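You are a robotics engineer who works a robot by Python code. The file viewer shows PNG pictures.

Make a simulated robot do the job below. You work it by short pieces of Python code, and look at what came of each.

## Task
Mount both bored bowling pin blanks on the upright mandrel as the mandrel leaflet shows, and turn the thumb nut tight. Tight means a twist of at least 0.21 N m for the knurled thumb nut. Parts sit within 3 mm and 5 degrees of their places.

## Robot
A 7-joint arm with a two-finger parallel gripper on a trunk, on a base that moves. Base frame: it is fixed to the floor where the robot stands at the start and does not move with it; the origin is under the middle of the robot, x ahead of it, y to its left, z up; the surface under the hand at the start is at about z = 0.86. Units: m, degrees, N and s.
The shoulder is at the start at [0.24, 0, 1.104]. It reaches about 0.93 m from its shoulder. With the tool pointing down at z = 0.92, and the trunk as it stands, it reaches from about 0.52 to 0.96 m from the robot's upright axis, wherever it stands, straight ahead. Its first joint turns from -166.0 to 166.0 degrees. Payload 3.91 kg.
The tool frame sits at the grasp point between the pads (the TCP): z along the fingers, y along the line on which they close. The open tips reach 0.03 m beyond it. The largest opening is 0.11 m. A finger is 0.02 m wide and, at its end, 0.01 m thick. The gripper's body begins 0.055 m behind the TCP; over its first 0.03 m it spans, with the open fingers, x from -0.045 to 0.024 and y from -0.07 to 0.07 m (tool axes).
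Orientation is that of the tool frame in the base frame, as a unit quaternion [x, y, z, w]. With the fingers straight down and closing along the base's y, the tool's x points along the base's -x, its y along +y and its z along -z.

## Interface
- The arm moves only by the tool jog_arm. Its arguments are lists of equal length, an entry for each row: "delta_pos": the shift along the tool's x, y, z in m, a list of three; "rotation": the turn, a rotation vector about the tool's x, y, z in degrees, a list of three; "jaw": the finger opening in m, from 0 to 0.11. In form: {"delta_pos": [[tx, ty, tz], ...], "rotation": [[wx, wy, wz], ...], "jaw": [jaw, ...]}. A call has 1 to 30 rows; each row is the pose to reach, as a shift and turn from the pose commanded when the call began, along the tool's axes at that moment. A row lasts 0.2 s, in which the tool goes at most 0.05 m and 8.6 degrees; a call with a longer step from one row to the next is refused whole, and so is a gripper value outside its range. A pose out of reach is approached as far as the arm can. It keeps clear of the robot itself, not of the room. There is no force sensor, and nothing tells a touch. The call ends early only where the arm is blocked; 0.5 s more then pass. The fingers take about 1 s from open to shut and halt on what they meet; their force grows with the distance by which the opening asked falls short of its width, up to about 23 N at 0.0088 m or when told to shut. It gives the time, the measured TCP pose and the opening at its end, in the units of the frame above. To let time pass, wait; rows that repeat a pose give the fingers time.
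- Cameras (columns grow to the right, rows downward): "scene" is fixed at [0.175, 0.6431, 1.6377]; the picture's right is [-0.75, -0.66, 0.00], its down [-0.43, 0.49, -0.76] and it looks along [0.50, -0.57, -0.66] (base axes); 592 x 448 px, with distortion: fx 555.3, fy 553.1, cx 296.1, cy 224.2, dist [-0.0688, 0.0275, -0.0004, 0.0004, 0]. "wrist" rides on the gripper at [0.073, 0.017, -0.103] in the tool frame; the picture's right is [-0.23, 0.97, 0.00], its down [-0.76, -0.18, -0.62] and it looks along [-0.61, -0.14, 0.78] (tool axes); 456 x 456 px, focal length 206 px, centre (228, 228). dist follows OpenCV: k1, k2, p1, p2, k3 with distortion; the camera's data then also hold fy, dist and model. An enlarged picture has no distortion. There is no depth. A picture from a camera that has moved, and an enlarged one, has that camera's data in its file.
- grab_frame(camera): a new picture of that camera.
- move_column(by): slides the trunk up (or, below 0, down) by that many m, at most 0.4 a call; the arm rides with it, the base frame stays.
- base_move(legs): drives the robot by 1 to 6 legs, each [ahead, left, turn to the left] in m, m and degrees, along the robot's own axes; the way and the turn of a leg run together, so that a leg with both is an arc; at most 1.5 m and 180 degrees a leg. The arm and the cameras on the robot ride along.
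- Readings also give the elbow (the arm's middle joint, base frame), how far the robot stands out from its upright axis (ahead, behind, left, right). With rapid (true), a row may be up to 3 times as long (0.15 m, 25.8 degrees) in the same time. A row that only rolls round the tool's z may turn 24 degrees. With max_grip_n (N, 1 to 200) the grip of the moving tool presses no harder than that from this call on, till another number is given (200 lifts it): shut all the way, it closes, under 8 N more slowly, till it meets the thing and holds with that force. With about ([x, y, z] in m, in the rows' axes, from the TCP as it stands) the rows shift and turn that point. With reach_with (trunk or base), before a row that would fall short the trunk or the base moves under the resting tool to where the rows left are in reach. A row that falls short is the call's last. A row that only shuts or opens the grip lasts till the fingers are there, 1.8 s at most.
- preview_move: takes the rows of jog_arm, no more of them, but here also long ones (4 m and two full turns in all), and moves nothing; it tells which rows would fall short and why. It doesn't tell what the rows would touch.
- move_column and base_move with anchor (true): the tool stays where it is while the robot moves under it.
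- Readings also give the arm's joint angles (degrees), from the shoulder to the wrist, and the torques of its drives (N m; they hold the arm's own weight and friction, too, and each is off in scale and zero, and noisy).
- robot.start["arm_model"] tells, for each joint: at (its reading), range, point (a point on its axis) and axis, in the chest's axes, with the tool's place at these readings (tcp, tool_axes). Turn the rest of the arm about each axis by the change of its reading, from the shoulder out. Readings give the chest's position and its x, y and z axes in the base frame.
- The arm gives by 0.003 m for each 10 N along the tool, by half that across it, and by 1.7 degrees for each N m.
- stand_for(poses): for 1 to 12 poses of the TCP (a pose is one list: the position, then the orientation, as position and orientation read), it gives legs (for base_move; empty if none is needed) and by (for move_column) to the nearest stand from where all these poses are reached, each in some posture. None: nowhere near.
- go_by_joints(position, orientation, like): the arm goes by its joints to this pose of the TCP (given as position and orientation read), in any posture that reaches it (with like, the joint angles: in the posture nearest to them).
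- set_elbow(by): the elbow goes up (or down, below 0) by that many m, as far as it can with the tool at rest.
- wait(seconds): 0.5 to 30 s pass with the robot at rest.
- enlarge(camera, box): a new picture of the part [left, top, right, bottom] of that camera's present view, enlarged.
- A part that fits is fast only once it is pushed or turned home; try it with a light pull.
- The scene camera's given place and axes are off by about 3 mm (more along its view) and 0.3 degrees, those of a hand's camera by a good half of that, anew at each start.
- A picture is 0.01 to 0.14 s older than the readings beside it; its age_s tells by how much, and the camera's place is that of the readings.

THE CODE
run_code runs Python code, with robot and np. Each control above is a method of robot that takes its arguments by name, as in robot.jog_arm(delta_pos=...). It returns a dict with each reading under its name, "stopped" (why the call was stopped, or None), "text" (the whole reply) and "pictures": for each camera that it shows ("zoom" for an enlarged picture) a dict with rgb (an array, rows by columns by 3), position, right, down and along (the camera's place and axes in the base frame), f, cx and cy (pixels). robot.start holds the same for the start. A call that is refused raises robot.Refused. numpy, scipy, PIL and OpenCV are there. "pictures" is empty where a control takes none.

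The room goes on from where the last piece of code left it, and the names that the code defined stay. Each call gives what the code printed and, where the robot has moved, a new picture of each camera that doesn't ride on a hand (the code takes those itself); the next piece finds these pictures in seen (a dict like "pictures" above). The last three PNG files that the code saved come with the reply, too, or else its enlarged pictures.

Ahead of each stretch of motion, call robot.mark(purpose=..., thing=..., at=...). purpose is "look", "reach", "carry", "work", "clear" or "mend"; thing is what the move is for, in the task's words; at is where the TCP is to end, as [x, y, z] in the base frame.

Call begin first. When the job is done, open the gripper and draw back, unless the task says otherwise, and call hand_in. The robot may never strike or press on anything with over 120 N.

Request:
begin()

```text
The code runs in /workdir/runs/start0.
clock: 0.0
position: [0.4831, -0.186, 1.157]
orientation: [0.0, 1.0, 0.0, 0.0]
finger_gap: 0.1099
joint angles: [99.5, 100.4, -49.7, 124.0, -56.0, 115.2, -143.9]
joint torques: [0.01, 12.56, 5.9, -3.99, 0.03, -0.07, 0.22]
elbow: [0.2096, -0.35, 1.1903]
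trunk travel left (down, up): [-0.619, 0.064]
robot x, y, heading: [0.002, -0.0012, -0.0]
stands out: [0.534, 0.34, 0.34, 0.423]
chest position: [0.1396, -0.0002, 1.1039]
chest axes: [[1.0, 0.0, 0.0], [0.0, 1.0, 0.0], [0.0, 0.0, 1.0]]
at 0 s; pictures: scene
```

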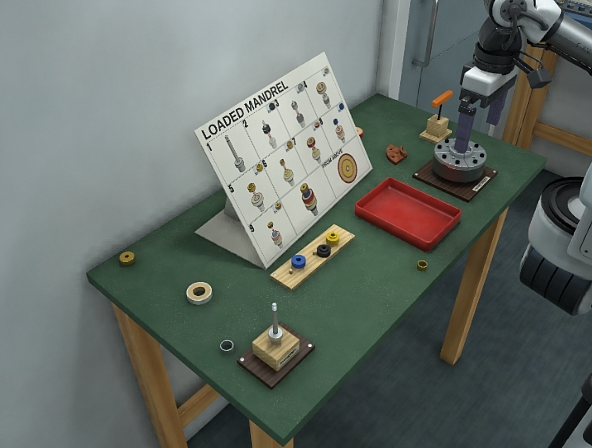

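```python
print(robot.start.keys())
for k,v in robot.start.items():
    if k!='pictures': print(k, v)
print({k:(v if k!='rgb' else v.shape) for k,v in robot.start['pictures']['scene'].items()})
from PIL import Image
def save(p,name):
    Image.fromarray(np.asarray(p['rgb']).astype(np.uint8)).save(name)
r=robot.enlarge(camera='scene',box=[185,45,385,275])
print(r['text'])
z=r['pictures']['zoom']; print({k:(v if k!='rgb' else v.shape) for k,v in z.items()})
save(z,'leaf.png')
```

```text
dict_keys(['stopped', 'text', 'clock', 'position', 'orientation', 'finger_gap', 'joint angles', 'joint torques', 'elbow', 'trunk travel left (down, up)', 'robot x, y, heading', 'stands out', 'chest position', 'chest axes', 'pictures', 'arm_model'])
stopped None
text clock: 0.0
position: [0.4831, -0.186, 1.157]
orientation: [0.0, 1.0, 0.0, 0.0]
finger_gap: 0.1099
joint angles: [99.5, 100.4, -49.7, 124.0, -56.0, 115.2, -143.9]
joint torques: [0.01, 12.56, 5.9, -3.99, 0.03, -0.07, 0.22]
elbow: [0.2096, -0.35, 1.1903]
trunk travel left (down, up): [-0.619, 0.064]
robot x, y, heading: [0.002, -0.0012, -0.0]
stands out: [0.534, 0.34, 0.34, 0.423]
chest position: [0.1396, -0.0002, 1.1039]
chest axes: [[1.0, 0.0, 0.0], [0.0, 1.0, 0.0], [0.0, 0.0, 1.0]]
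clock 0.0
position [0.4831, -0.186, 1.157]
orientation [0.0, 1.0, 0.0, 0.0]
finger_gap 0.1099
joint angles [99.5, 100.4, -49.7, 124.0, -56.0, 115.2, -143.9]
joint torques [0.01, 12.56, 5.9, -3.99, 0.03, -0.07, 0.22]
elbow [0.2096, -0.35, 1.1903]
trunk travel left (down, up) [-0.619, 0.064]
robot x, y, heading [0.002, -0.0012, -0.0]
stands out [0.534, 0.34, 0.34, 0.423]
chest position [0.1396, -0.0002, 1.1039]
chest axes [[1.0, 0.0, 0.0], [0.0, 1.0, 0.0], [0.0, 0.0, 1.0]]
arm_model {'at': [99.54, 100.43, -49.73, 124.04, -56.03, 115.16, -143.89], 'range': [[-164.0, 164.0], [-66.0, 124.0], [-147.0, 147.0], [2.0, 147.0], [-164.0, 164.0], [-115.0, 115.0], [-172.0, 172.0]], 'point': [[0.1, 0.0, 0.1], [0.1, 0.0, 0.0], [0.0824, -0.1047, 0.0195], [0.0685, -0.3496, 0.0876], [0.1632, -0.3167, 0.1544], [0.3421, -0.186, 0.2586], [0.3421, -0.186, 0.1886]], 'axis': [[0.0, 0.0, -1.0], [-0.9862, 0.1658, 0.0], [-0.1631, -0.9699, 0.181], [-0.6145, 0.2433, 0.7504], [0.7309, 0.5336, 0.4255], [-0.5896, 0.8077, -0.0001], [0.0004, 0.0001, -1.0]], 'slides': [False, False, False, False, False, False, False], 'tcp': [0.3422, -0.186, 0.0536], 'tool_axes': [[-1.0, -0.0003, -0.0004], [-0.0003, 1.0, 0.0001], [0.0004, 0.0001, -1.0]]}
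{'position': array([0.175 , 0.6431, 1.6377]), 'right': array([-0.7527, -0.6583,  0.    ]), 'down': array([-0.4314,  0.4932, -0.7554]), 'along': array([ 0.4973, -0.5686, -0.6553]), 'f': 555.3, 'cx': 296.1, 'cy': 224.2, 'fy': 553.1, 'dist': array([-0.0688,  0.0275, -0.0004,  0.0004,  0.    ]), 'model': 'radial', 'age_s': 0.035, 'rgb': (448, 592, 3)}
1.93 times; it has an f, cx and cy of its own
{'position': array([0.175 , 0.6431, 1.6377]), 'right': array([-0.7527, -0.6583,  0.    ]), 'down': array([-0.4314,  0.4932, -0.7554]), 'along': array([ 0.4973, -0.5686, -0.6553]), 'f': 1074.2, 'cx': 317.8, 'cy': 351.2, 'age_s': 0.035, 'rgb': (450, 592, 3)}
at 0 s; pictures: leaf.png
```

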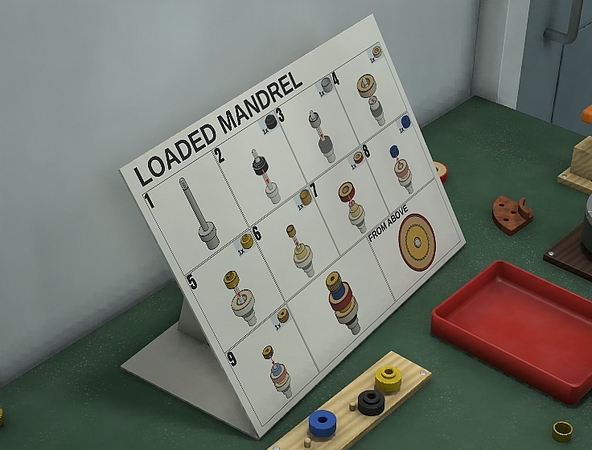

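```python
def zoom(box,name,cam='scene',scale=2):
    r=robot.enlarge(camera=cam,box=box)
    z=r['pictures']['zoom']
    im=Image.fromarray(np.asarray(z['rgb']).astype(np.uint8))
    if scale!=1: im=im.resize((im.width*scale,im.height*scale),Image.LANCZOS)
    im.save(name)
    return z
z1=zoom([205,105,295,180],'a.png')
z2=zoom([275,65,365,140],'b.png')
z3=zoom([230,160,320,235],'c.png')
```

```text
at 0 s; pictures: a.png, b.png, c.png
```

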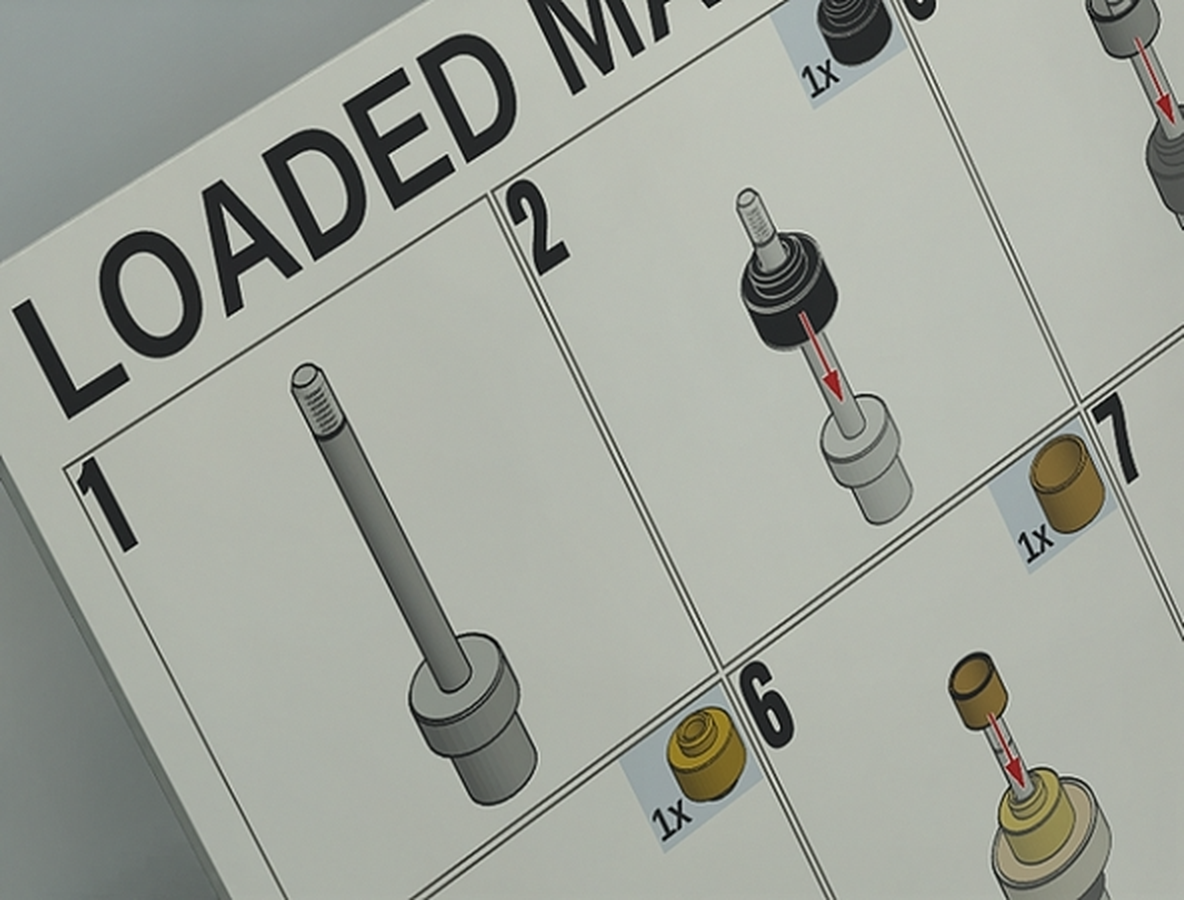

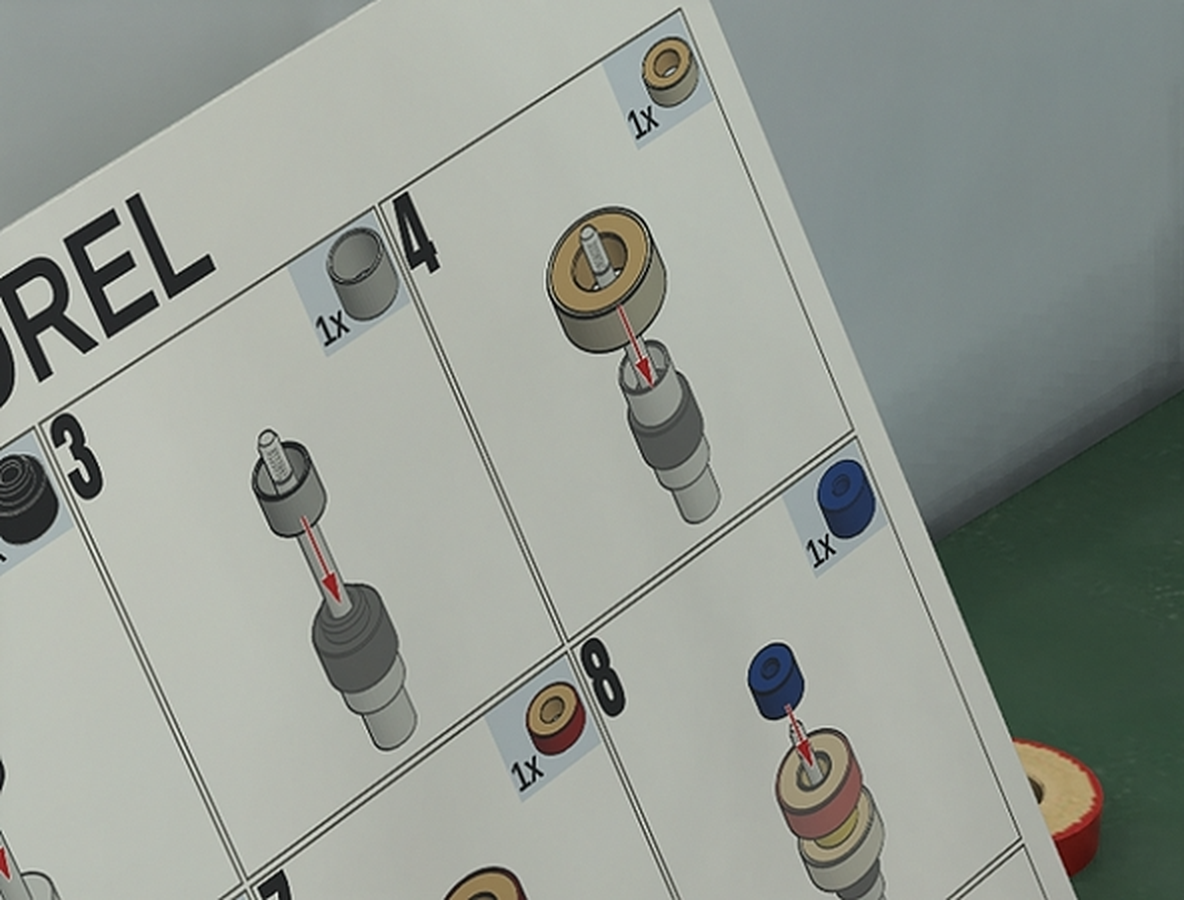

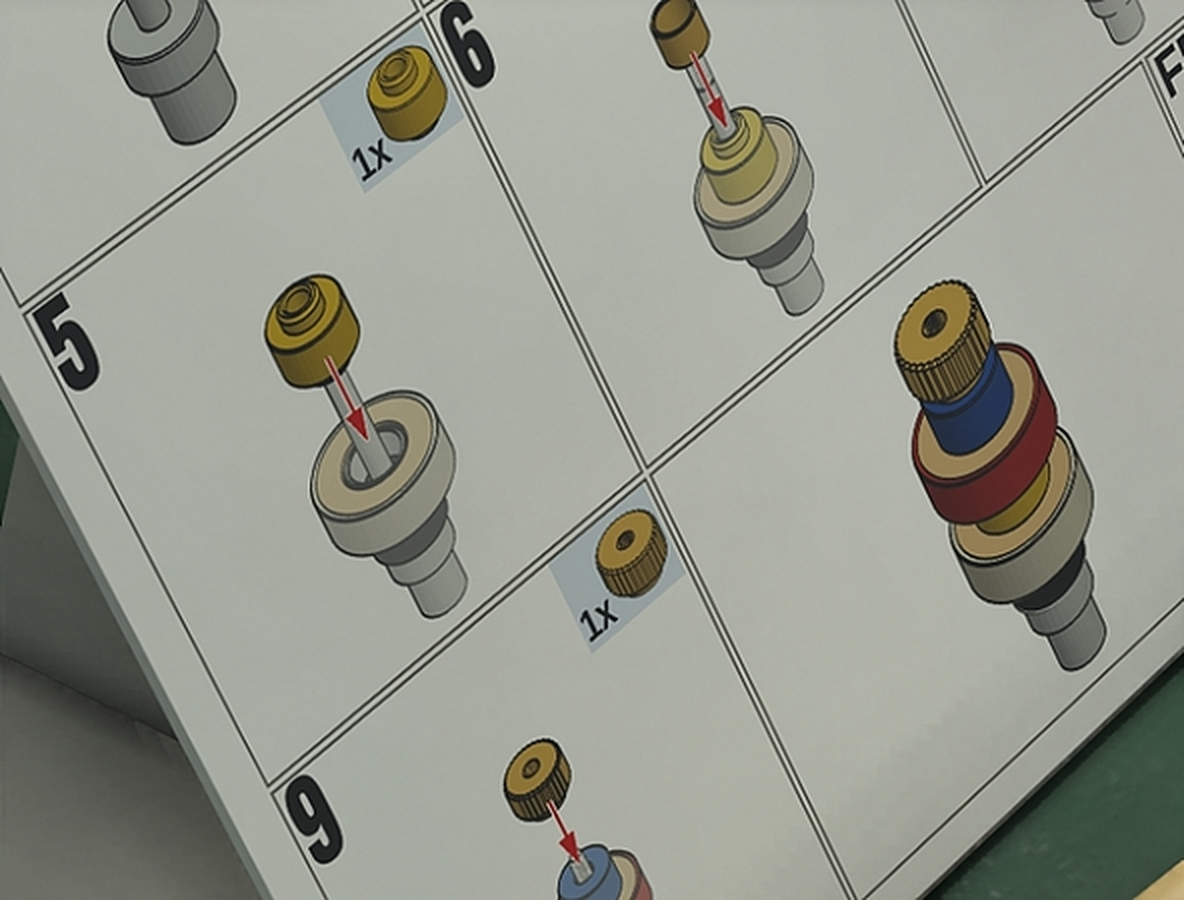

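```python
z1=zoom([285,115,375,190],'a.png')
z2=zoom([265,215,365,295],'b.png')
z3=zoom([215,290,325,395],'c.png')
```

```text
at 0 s; pictures: a.png, b.png, c.png
```

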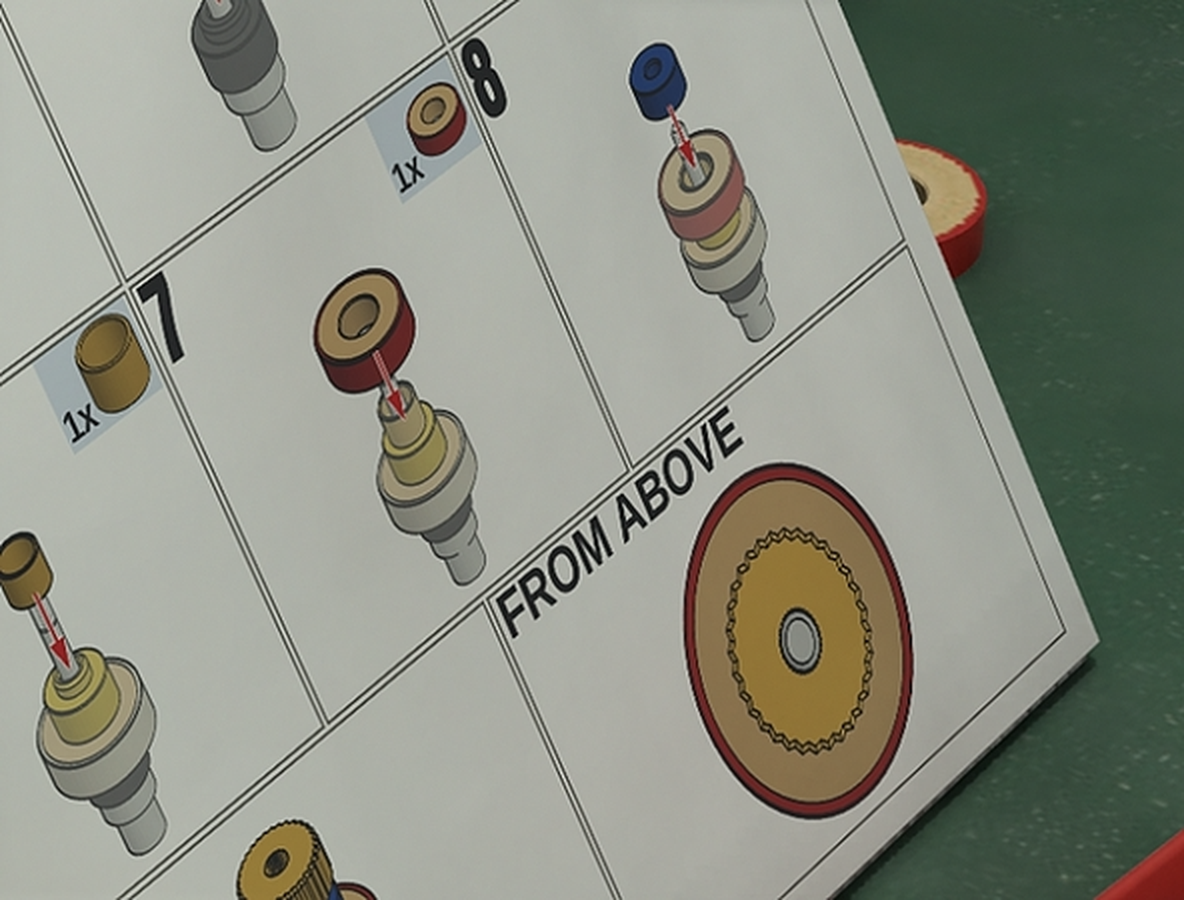

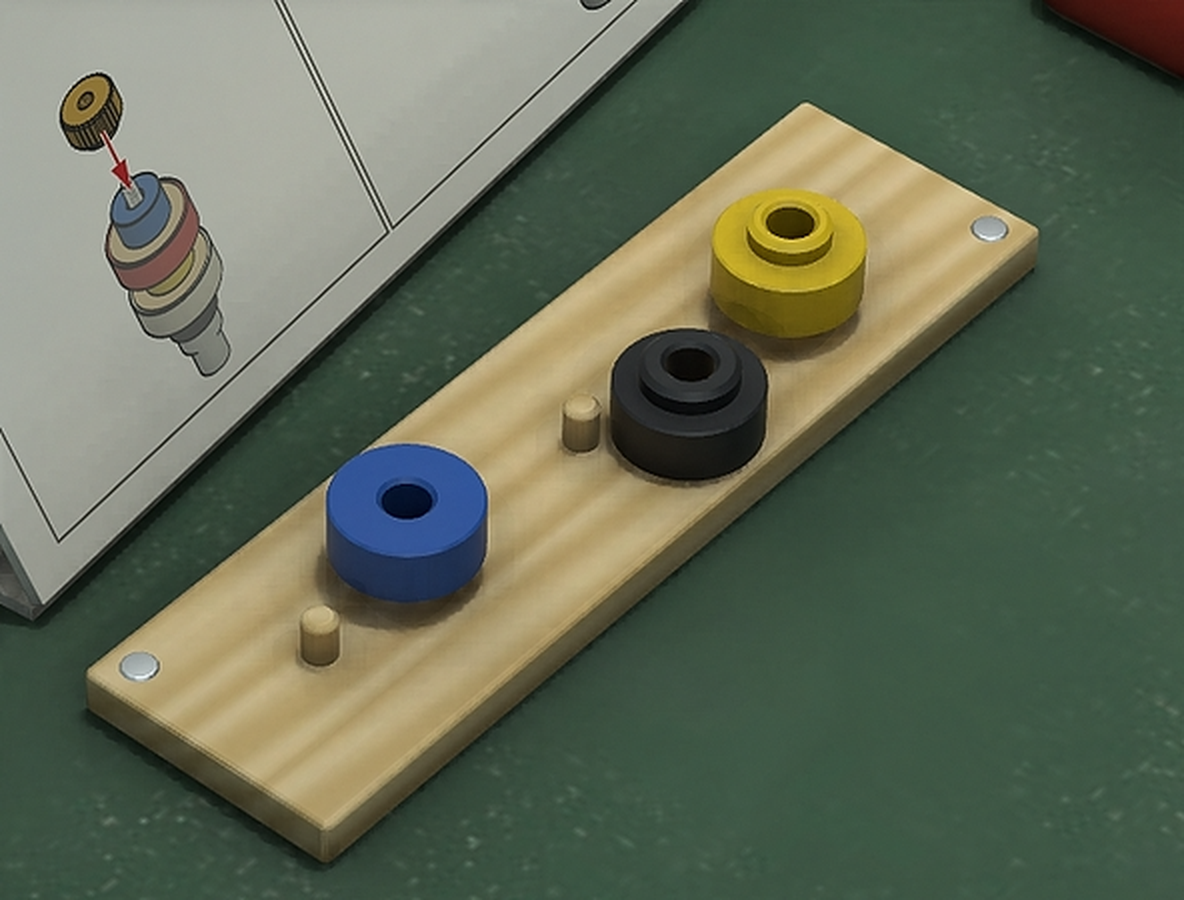

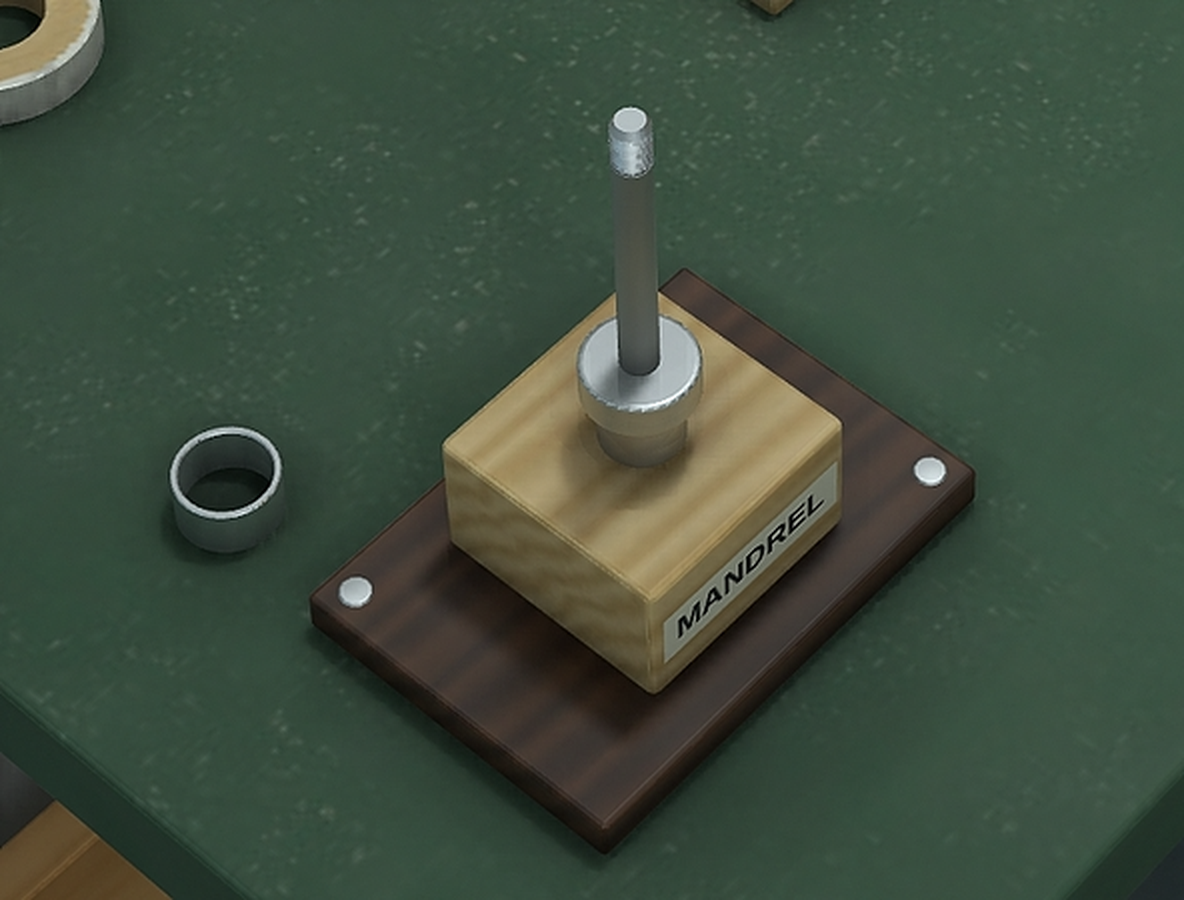

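```python
z1=zoom([100,235,230,320],'a.png')
z2=zoom([345,85,505,205],'b.png')
z3=zoom([350,175,480,285],'c.png')
```

```text
at 0 s; pictures: a.png, b.png, c.png
```

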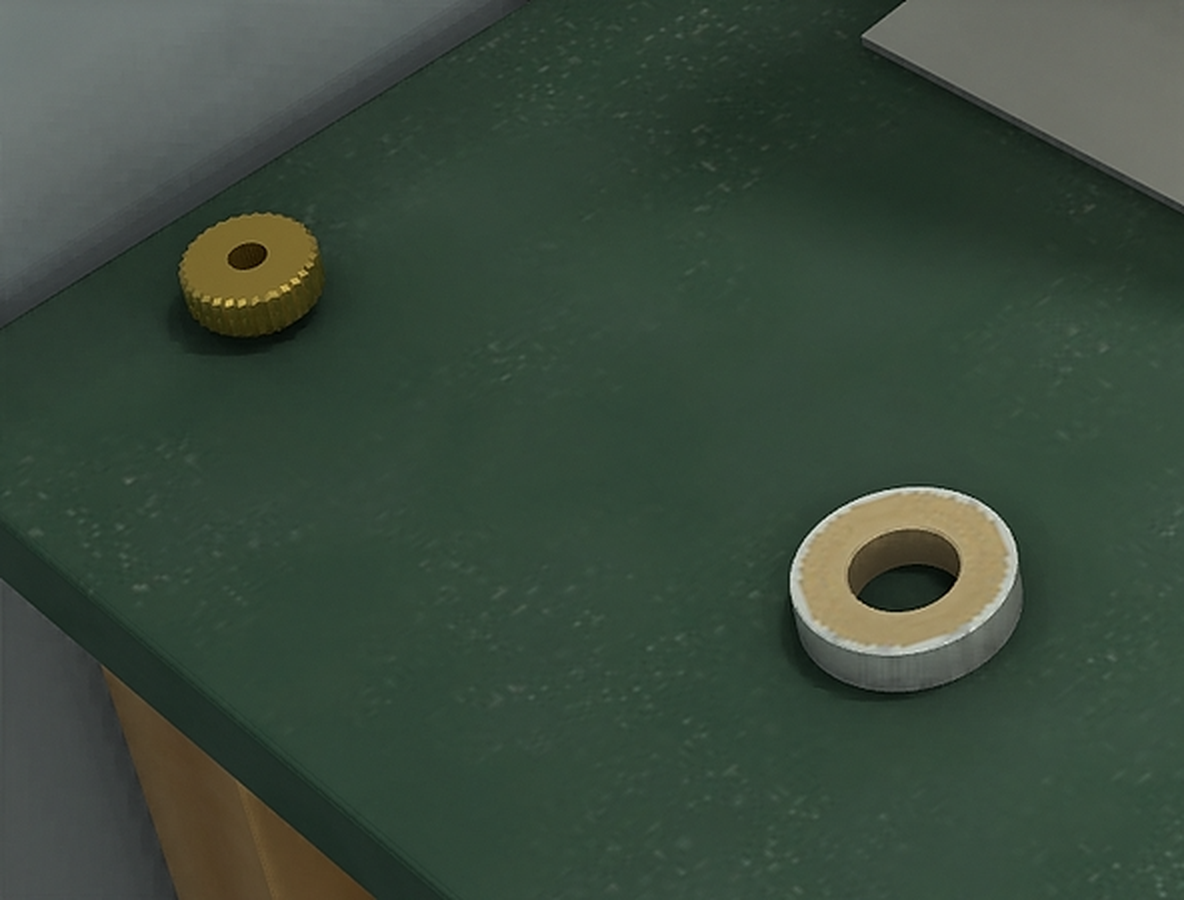

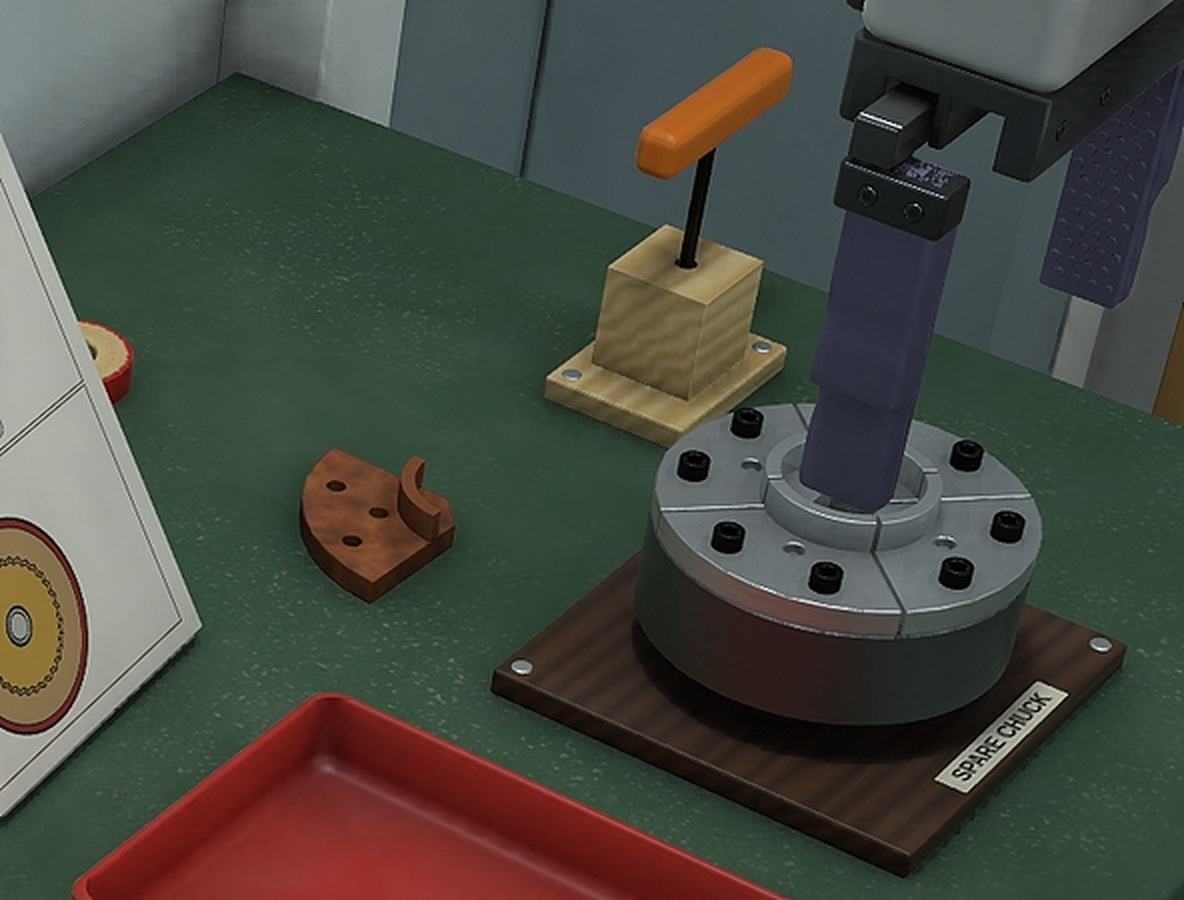

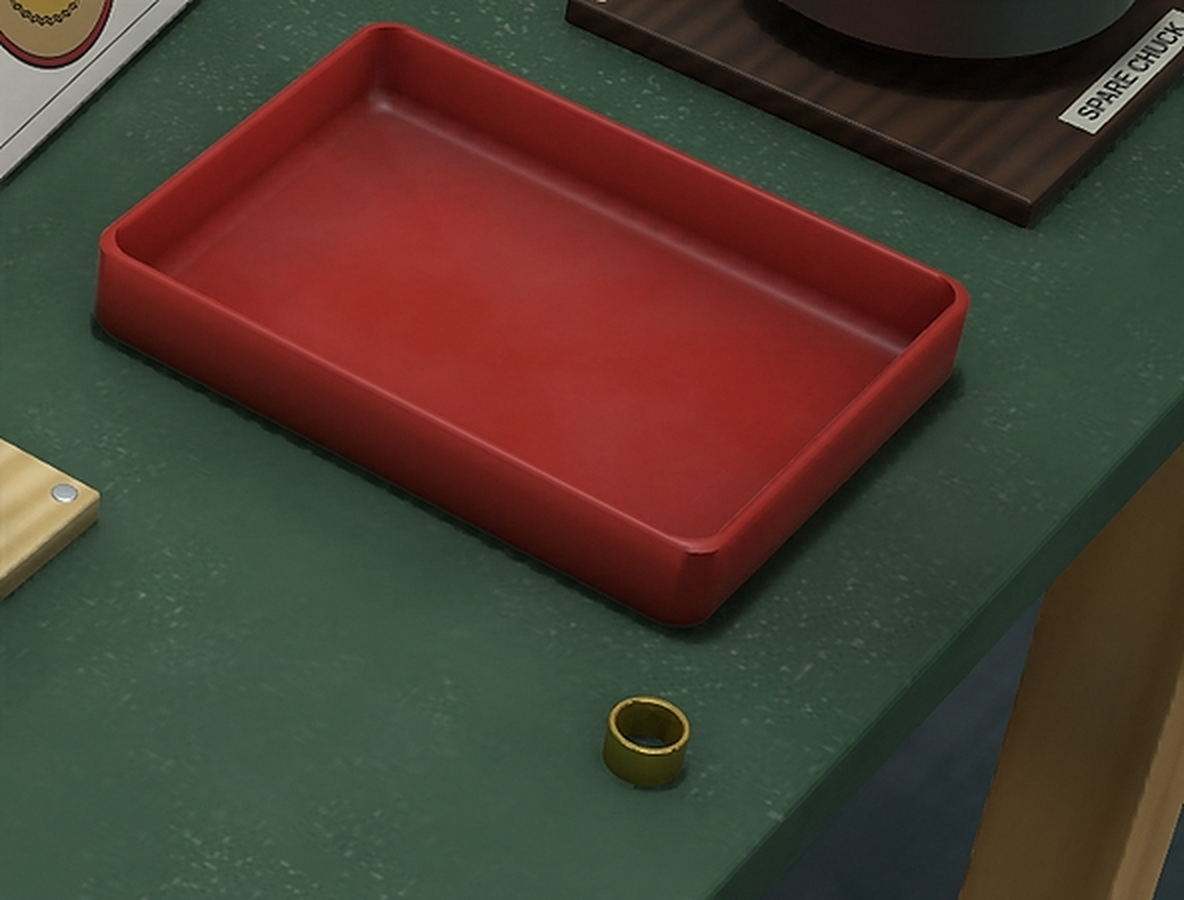

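```python
import cv2
from scipy.spatial.transform import Rotation as Rot
def ray(p,u,v):
    if 'dist' in p and p['dist'] is not None:
        K=np.array([[p['f'],0,p['cx']],[0,p.get('fy',p['f']),p['cy']],[0,0,1]])
        x,y=cv2.undistortPoints(np.array([[[u,v]]],float),K,np.array(p['dist'],float))[0,0]
    else:
        x=(u-p['cx'])/p['f']; y=(v-p['cy'])/p.get('fy',p['f'])
    d=np.array(p['right'])*x+np.array(p['down'])*y+np.array(p['along'])
    return np.array(p['position'],float), d/np.linalg.norm(d)
def onz(p,u,v,z):
    o,d=ray(p,u,v); return o+d*(z-o[2])/d[2]
def proj(p,X):
    X=np.atleast_2d(X)-np.array(p['position'])
    x=X@np.array(p['right']); y=X@np.array(p['down']); z=X@np.array(p['along'])
    x=x/z;y=y/z
    if 'dist' in p and p['dist'] is not None:
        k1,k2,p1,p2,k3=p['dist']; r2=x*x+y*y; q=1+k1*r2+k2*r2*r2+k3*r2**3
        x,y=x*q+2*p1*x*y+p2*(r2+2*x*x), y*q+p1*(r2+2*y*y)+2*p2*x*y
    return np.stack([x*p['f']+p['cx'],y*p.get('fy',p['f'])+p['cy']],-1)
S=robot.start['pictures']['scene']
for n,(u,v) in dict(nut=(127,260),white=(199,295),gtube=(226,347),mandrel=(276,357),blue=(298,264),black=(324,252),yellow=(333,241),brass=(422,267),red=(355,135),
   c1=(87,275),c2=(283,440),c3=(546,160),c4=(377,95),leafL=(266,268),leafR=(372,169),chuck=(458,178),tray=(408,220),key=(436,137),jaw=(396,156)).items():
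    print(n,onz(S,u,v,0.86).round(3))
r=robot.grab_frame(camera='wrist'); W0=r['pictures']['wrist']
print({k:(v if k!='rgb' else v.shape) for k,v in W0.items()})
Image.fromarray(W0['rgb']).resize((912,912),Image.LANCZOS).save('w.png')
```

```text
nut [0.948 0.274 0.86 ]
white [0.768 0.24  0.86 ]
gtube [0.644 0.289 0.86 ]
mandrel [0.566 0.248 0.86 ]
blue [0.683 0.056 0.86 ]
black [ 0.666 -0.004  0.86 ]
yellow [ 0.673 -0.042  0.86 ]
brass [ 0.494 -0.098  0.86 ]
red [ 0.885 -0.405  0.86 ]
c1 [0.972 0.351 0.86 ]
c2 [0.457 0.351 0.86 ]
c3 [ 0.456 -0.629  0.86 ]
c4 [ 0.97  -0.627  0.86 ]
leafL [0.723 0.106 0.86 ]
leafR [ 0.762 -0.307  0.86 ]
chuck [ 0.586 -0.412  0.86 ]
tray [ 0.592 -0.201  0.86 ]
key [ 0.72  -0.538  0.86 ]
jaw [ 0.749 -0.393  0.86 ]
{'position': array([ 0.4094, -0.1704,  1.2588]), 'right': array([2.273e-01, 9.738e-01, 1.000e-04]), 'down': array([ 0.7613, -0.1778,  0.6235]), 'along': array([ 0.6073, -0.1417, -0.7818]), 'f': 205.9, 'cx': 228.0, 'cy': 228.0, 'age_s': 0.022, 'rgb': (456, 456, 3)}
at 0 s; pictures: w.png
```

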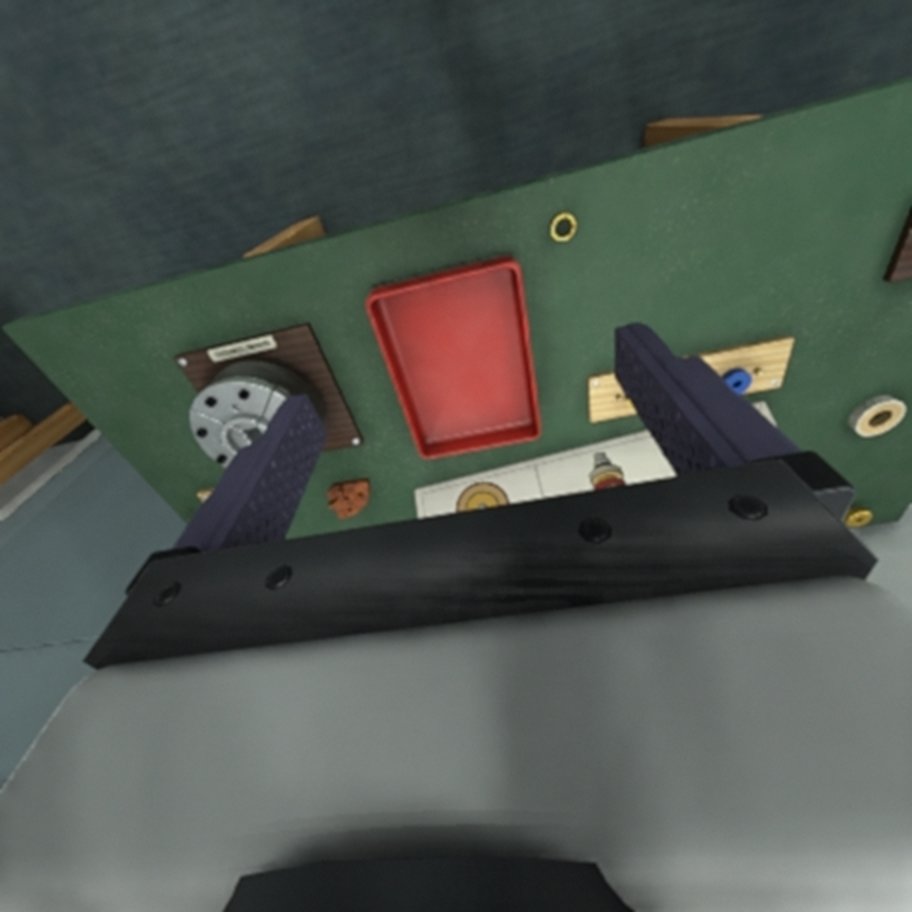

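```python
Z={}
def zc(u,v,w,name,cam='scene',scale=2):
    if cam=='scene': h=w*450/592
    else: h=w
    return zoom([int(round(u-w/2)),int(round(v-h/2)),int(round(u+w/2)),int(round(v+h/2))],name,cam,scale)
Z['mand']=zc(275,325,70,'a.png')
Z['bush']=zc(328,245,50,'b.png')
Z['blue']=zc(298,264,40,'c.png')
for k in Z: print(k,Z[k]['f'],Z[k]['cx'],Z[k]['cy'],Z[k]['rgb'].shape, Z[k]['along'])
```

```text
mand 4572.4 470.5 -611.2 (450, 592, 3) [ 0.4973 -0.5686 -0.6553]
bush 6550.4 -80.6 -21.7 (450, 592, 3) [ 0.4973 -0.5686 -0.6553]
blue 8216.2 267.7 -366.2 (450, 592, 3) [ 0.4973 -0.5686 -0.6553]
at 0 s; pictures: a.png, b.png, c.png
```

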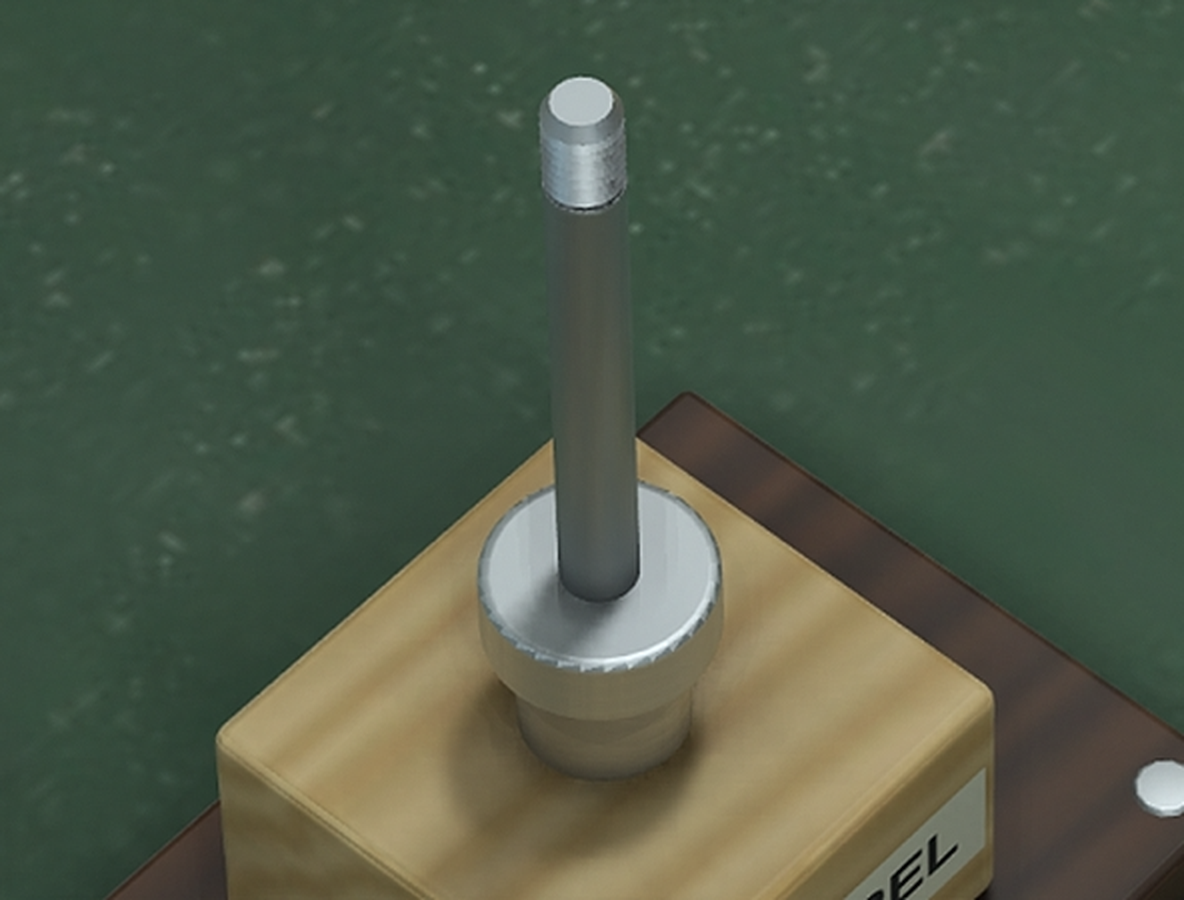

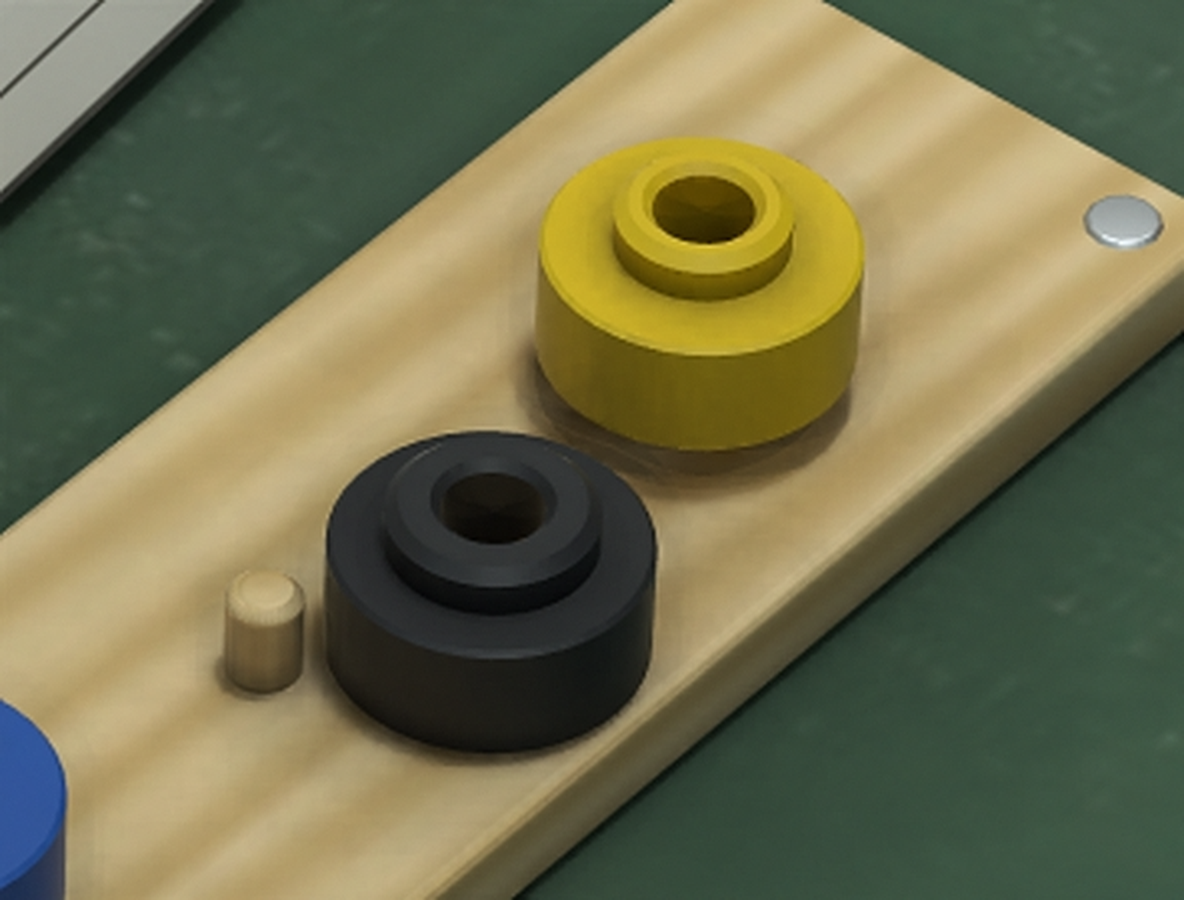

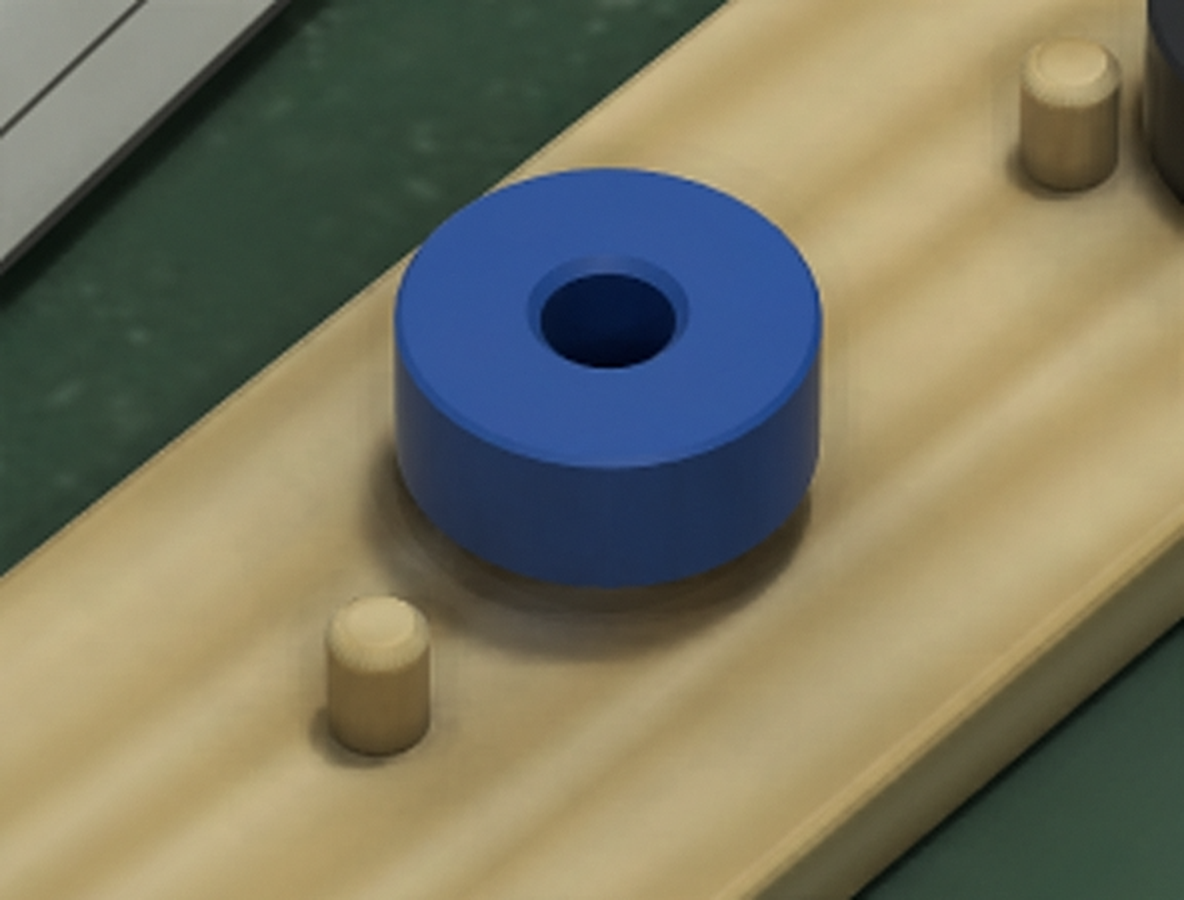

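```python
Z['gtube']=zc(226,346,40,'a.png')
Z['white']=zc(199,293,44,'b.png')
Z['nut']=zc(127,259,40,'c.png')
```

```text
at 0 s; pictures: a.png, b.png, c.png
```

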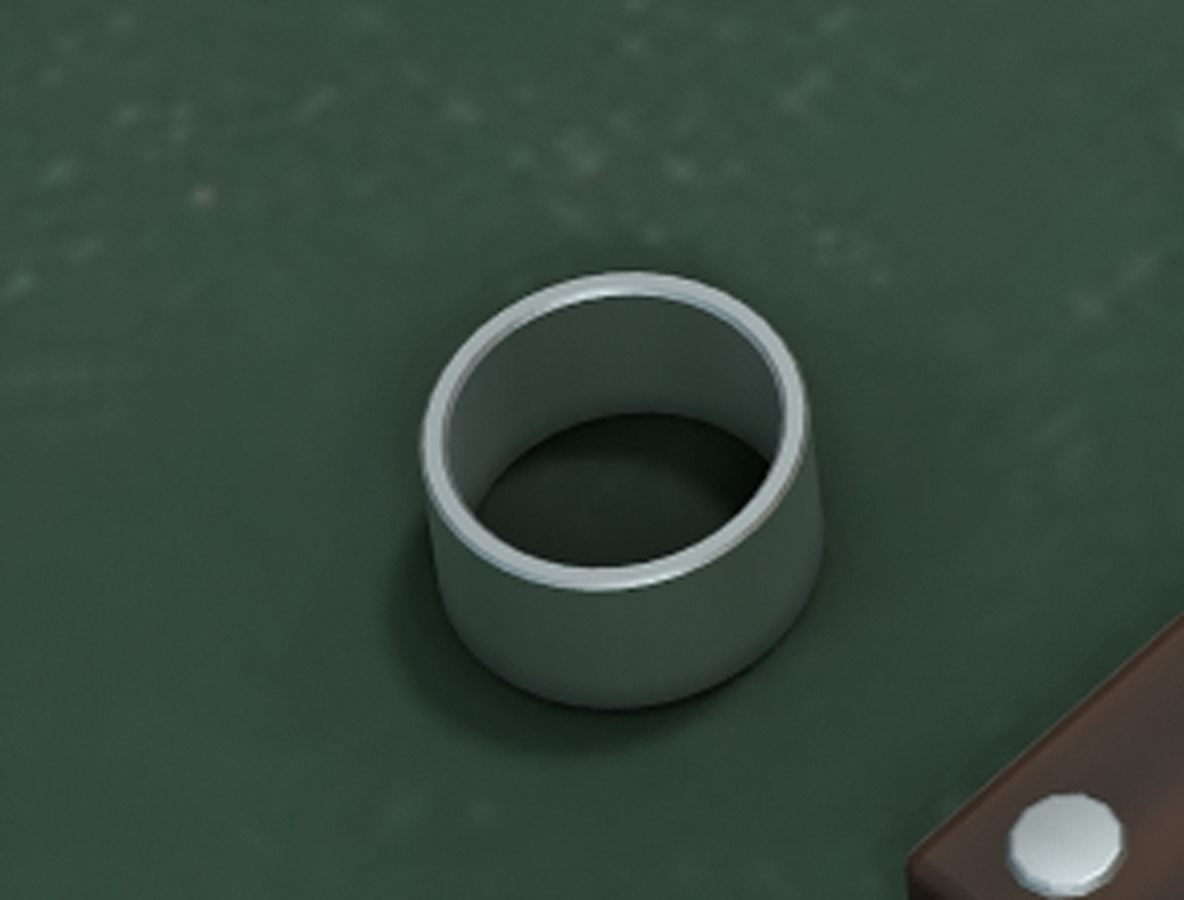

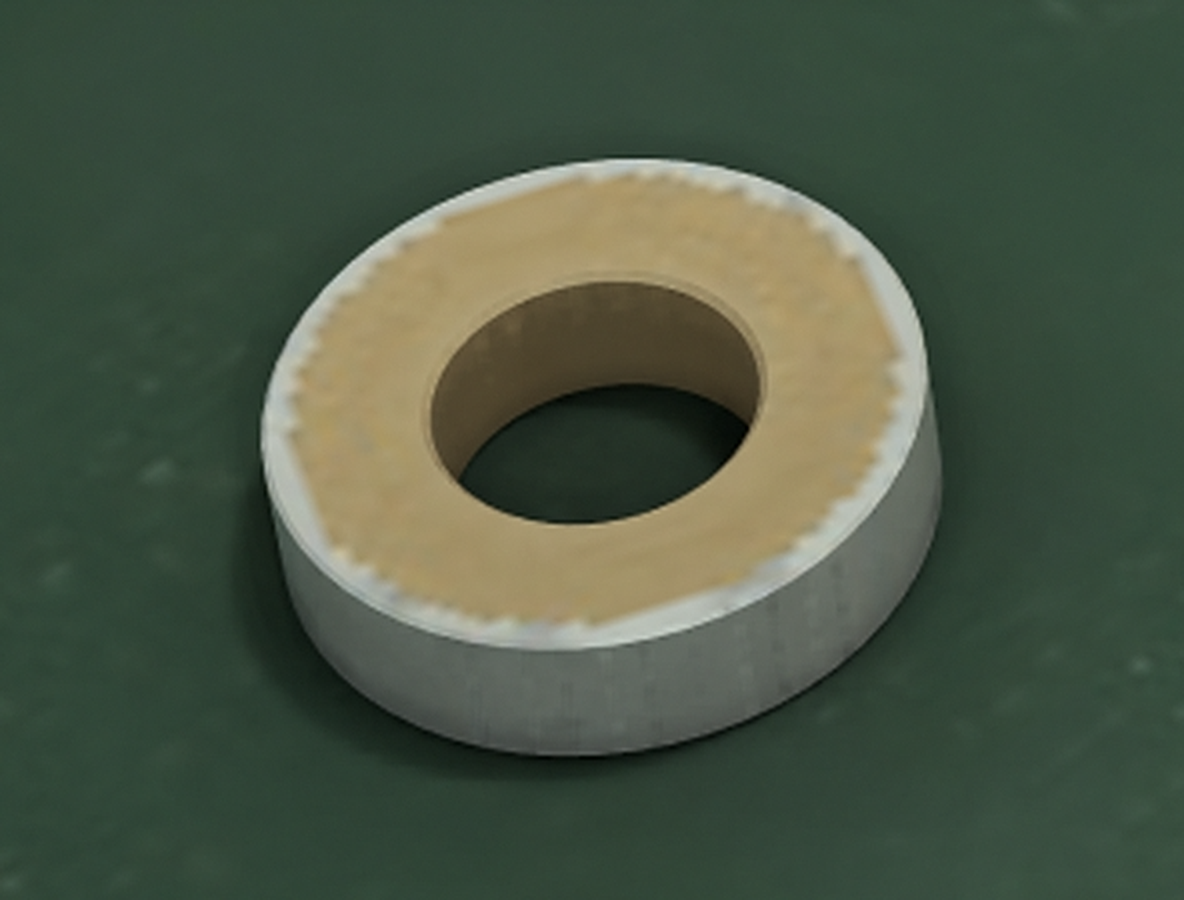

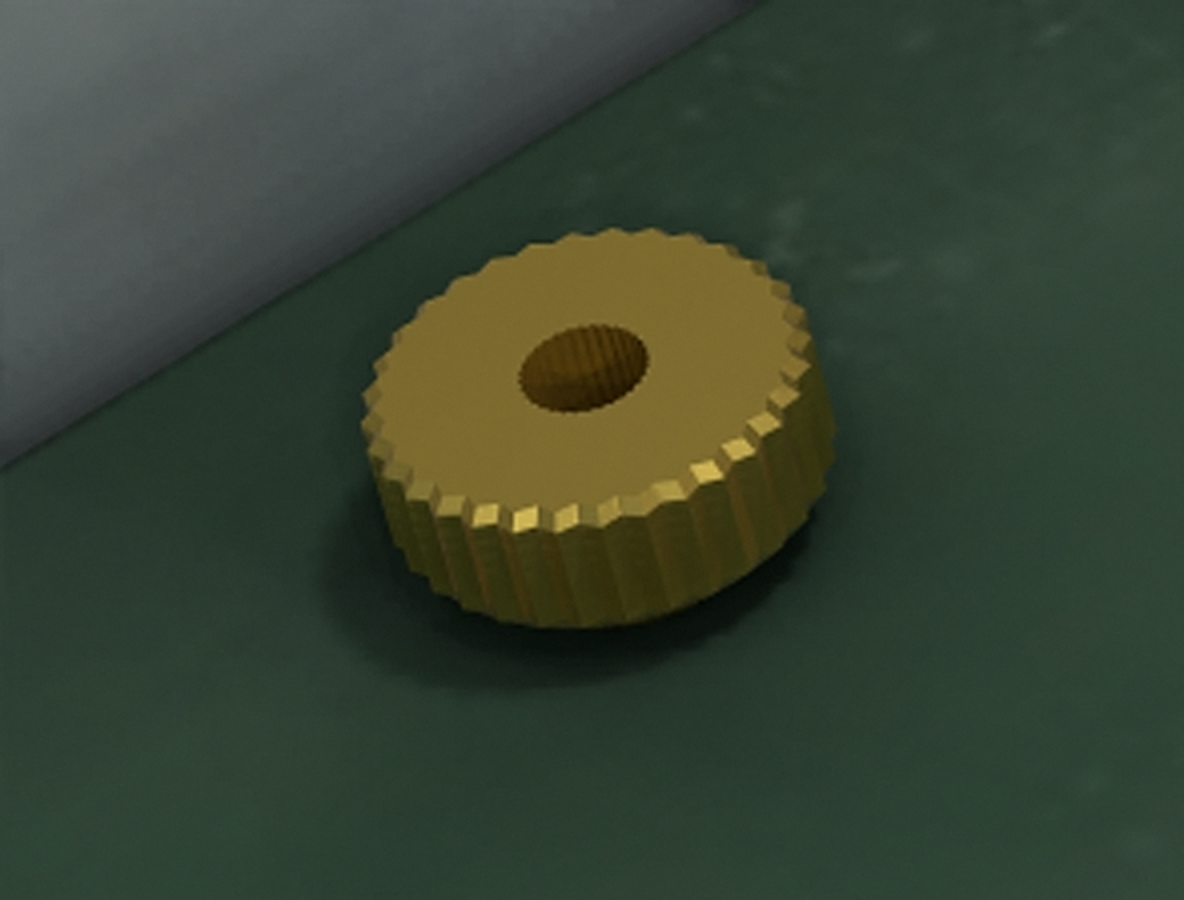

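```python
Z['brass']=zc(422,265,40,'a.png')
Z['wbrass']=zc(282,113,50,'b.png','wrist')
Z['wboard']=zc(345,190,120,'c.png','wrist')
for k in ['wbrass','wboard']: print(k,{a:b for a,b in Z[k].items() if a!='rgb'},Z[k]['rgb'].shape)
```

```text
wbrass {'position': array([ 0.4094, -0.1704,  1.2588]), 'right': array([2.273e-01, 9.738e-01, 1.000e-04]), 'down': array([ 0.7613, -0.1778,  0.6235]), 'along': array([ 0.6073, -0.1417, -0.7818]), 'f': 1877.7, 'cx': -264.5, 'cy': 1276.8, 'age_s': 0.022} (456, 456, 3)
wboard {'position': array([ 0.4094, -0.1704,  1.2588]), 'right': array([2.273e-01, 9.738e-01, 1.000e-04]), 'down': array([ 0.7613, -0.1778,  0.6235]), 'along': array([ 0.6073, -0.1417, -0.7818]), 'f': 782.4, 'cx': -216.6, 'cy': 372.4, 'age_s': 0.022} (456, 456, 3)
at 0 s; pictures: a.png, b.png, c.png
```

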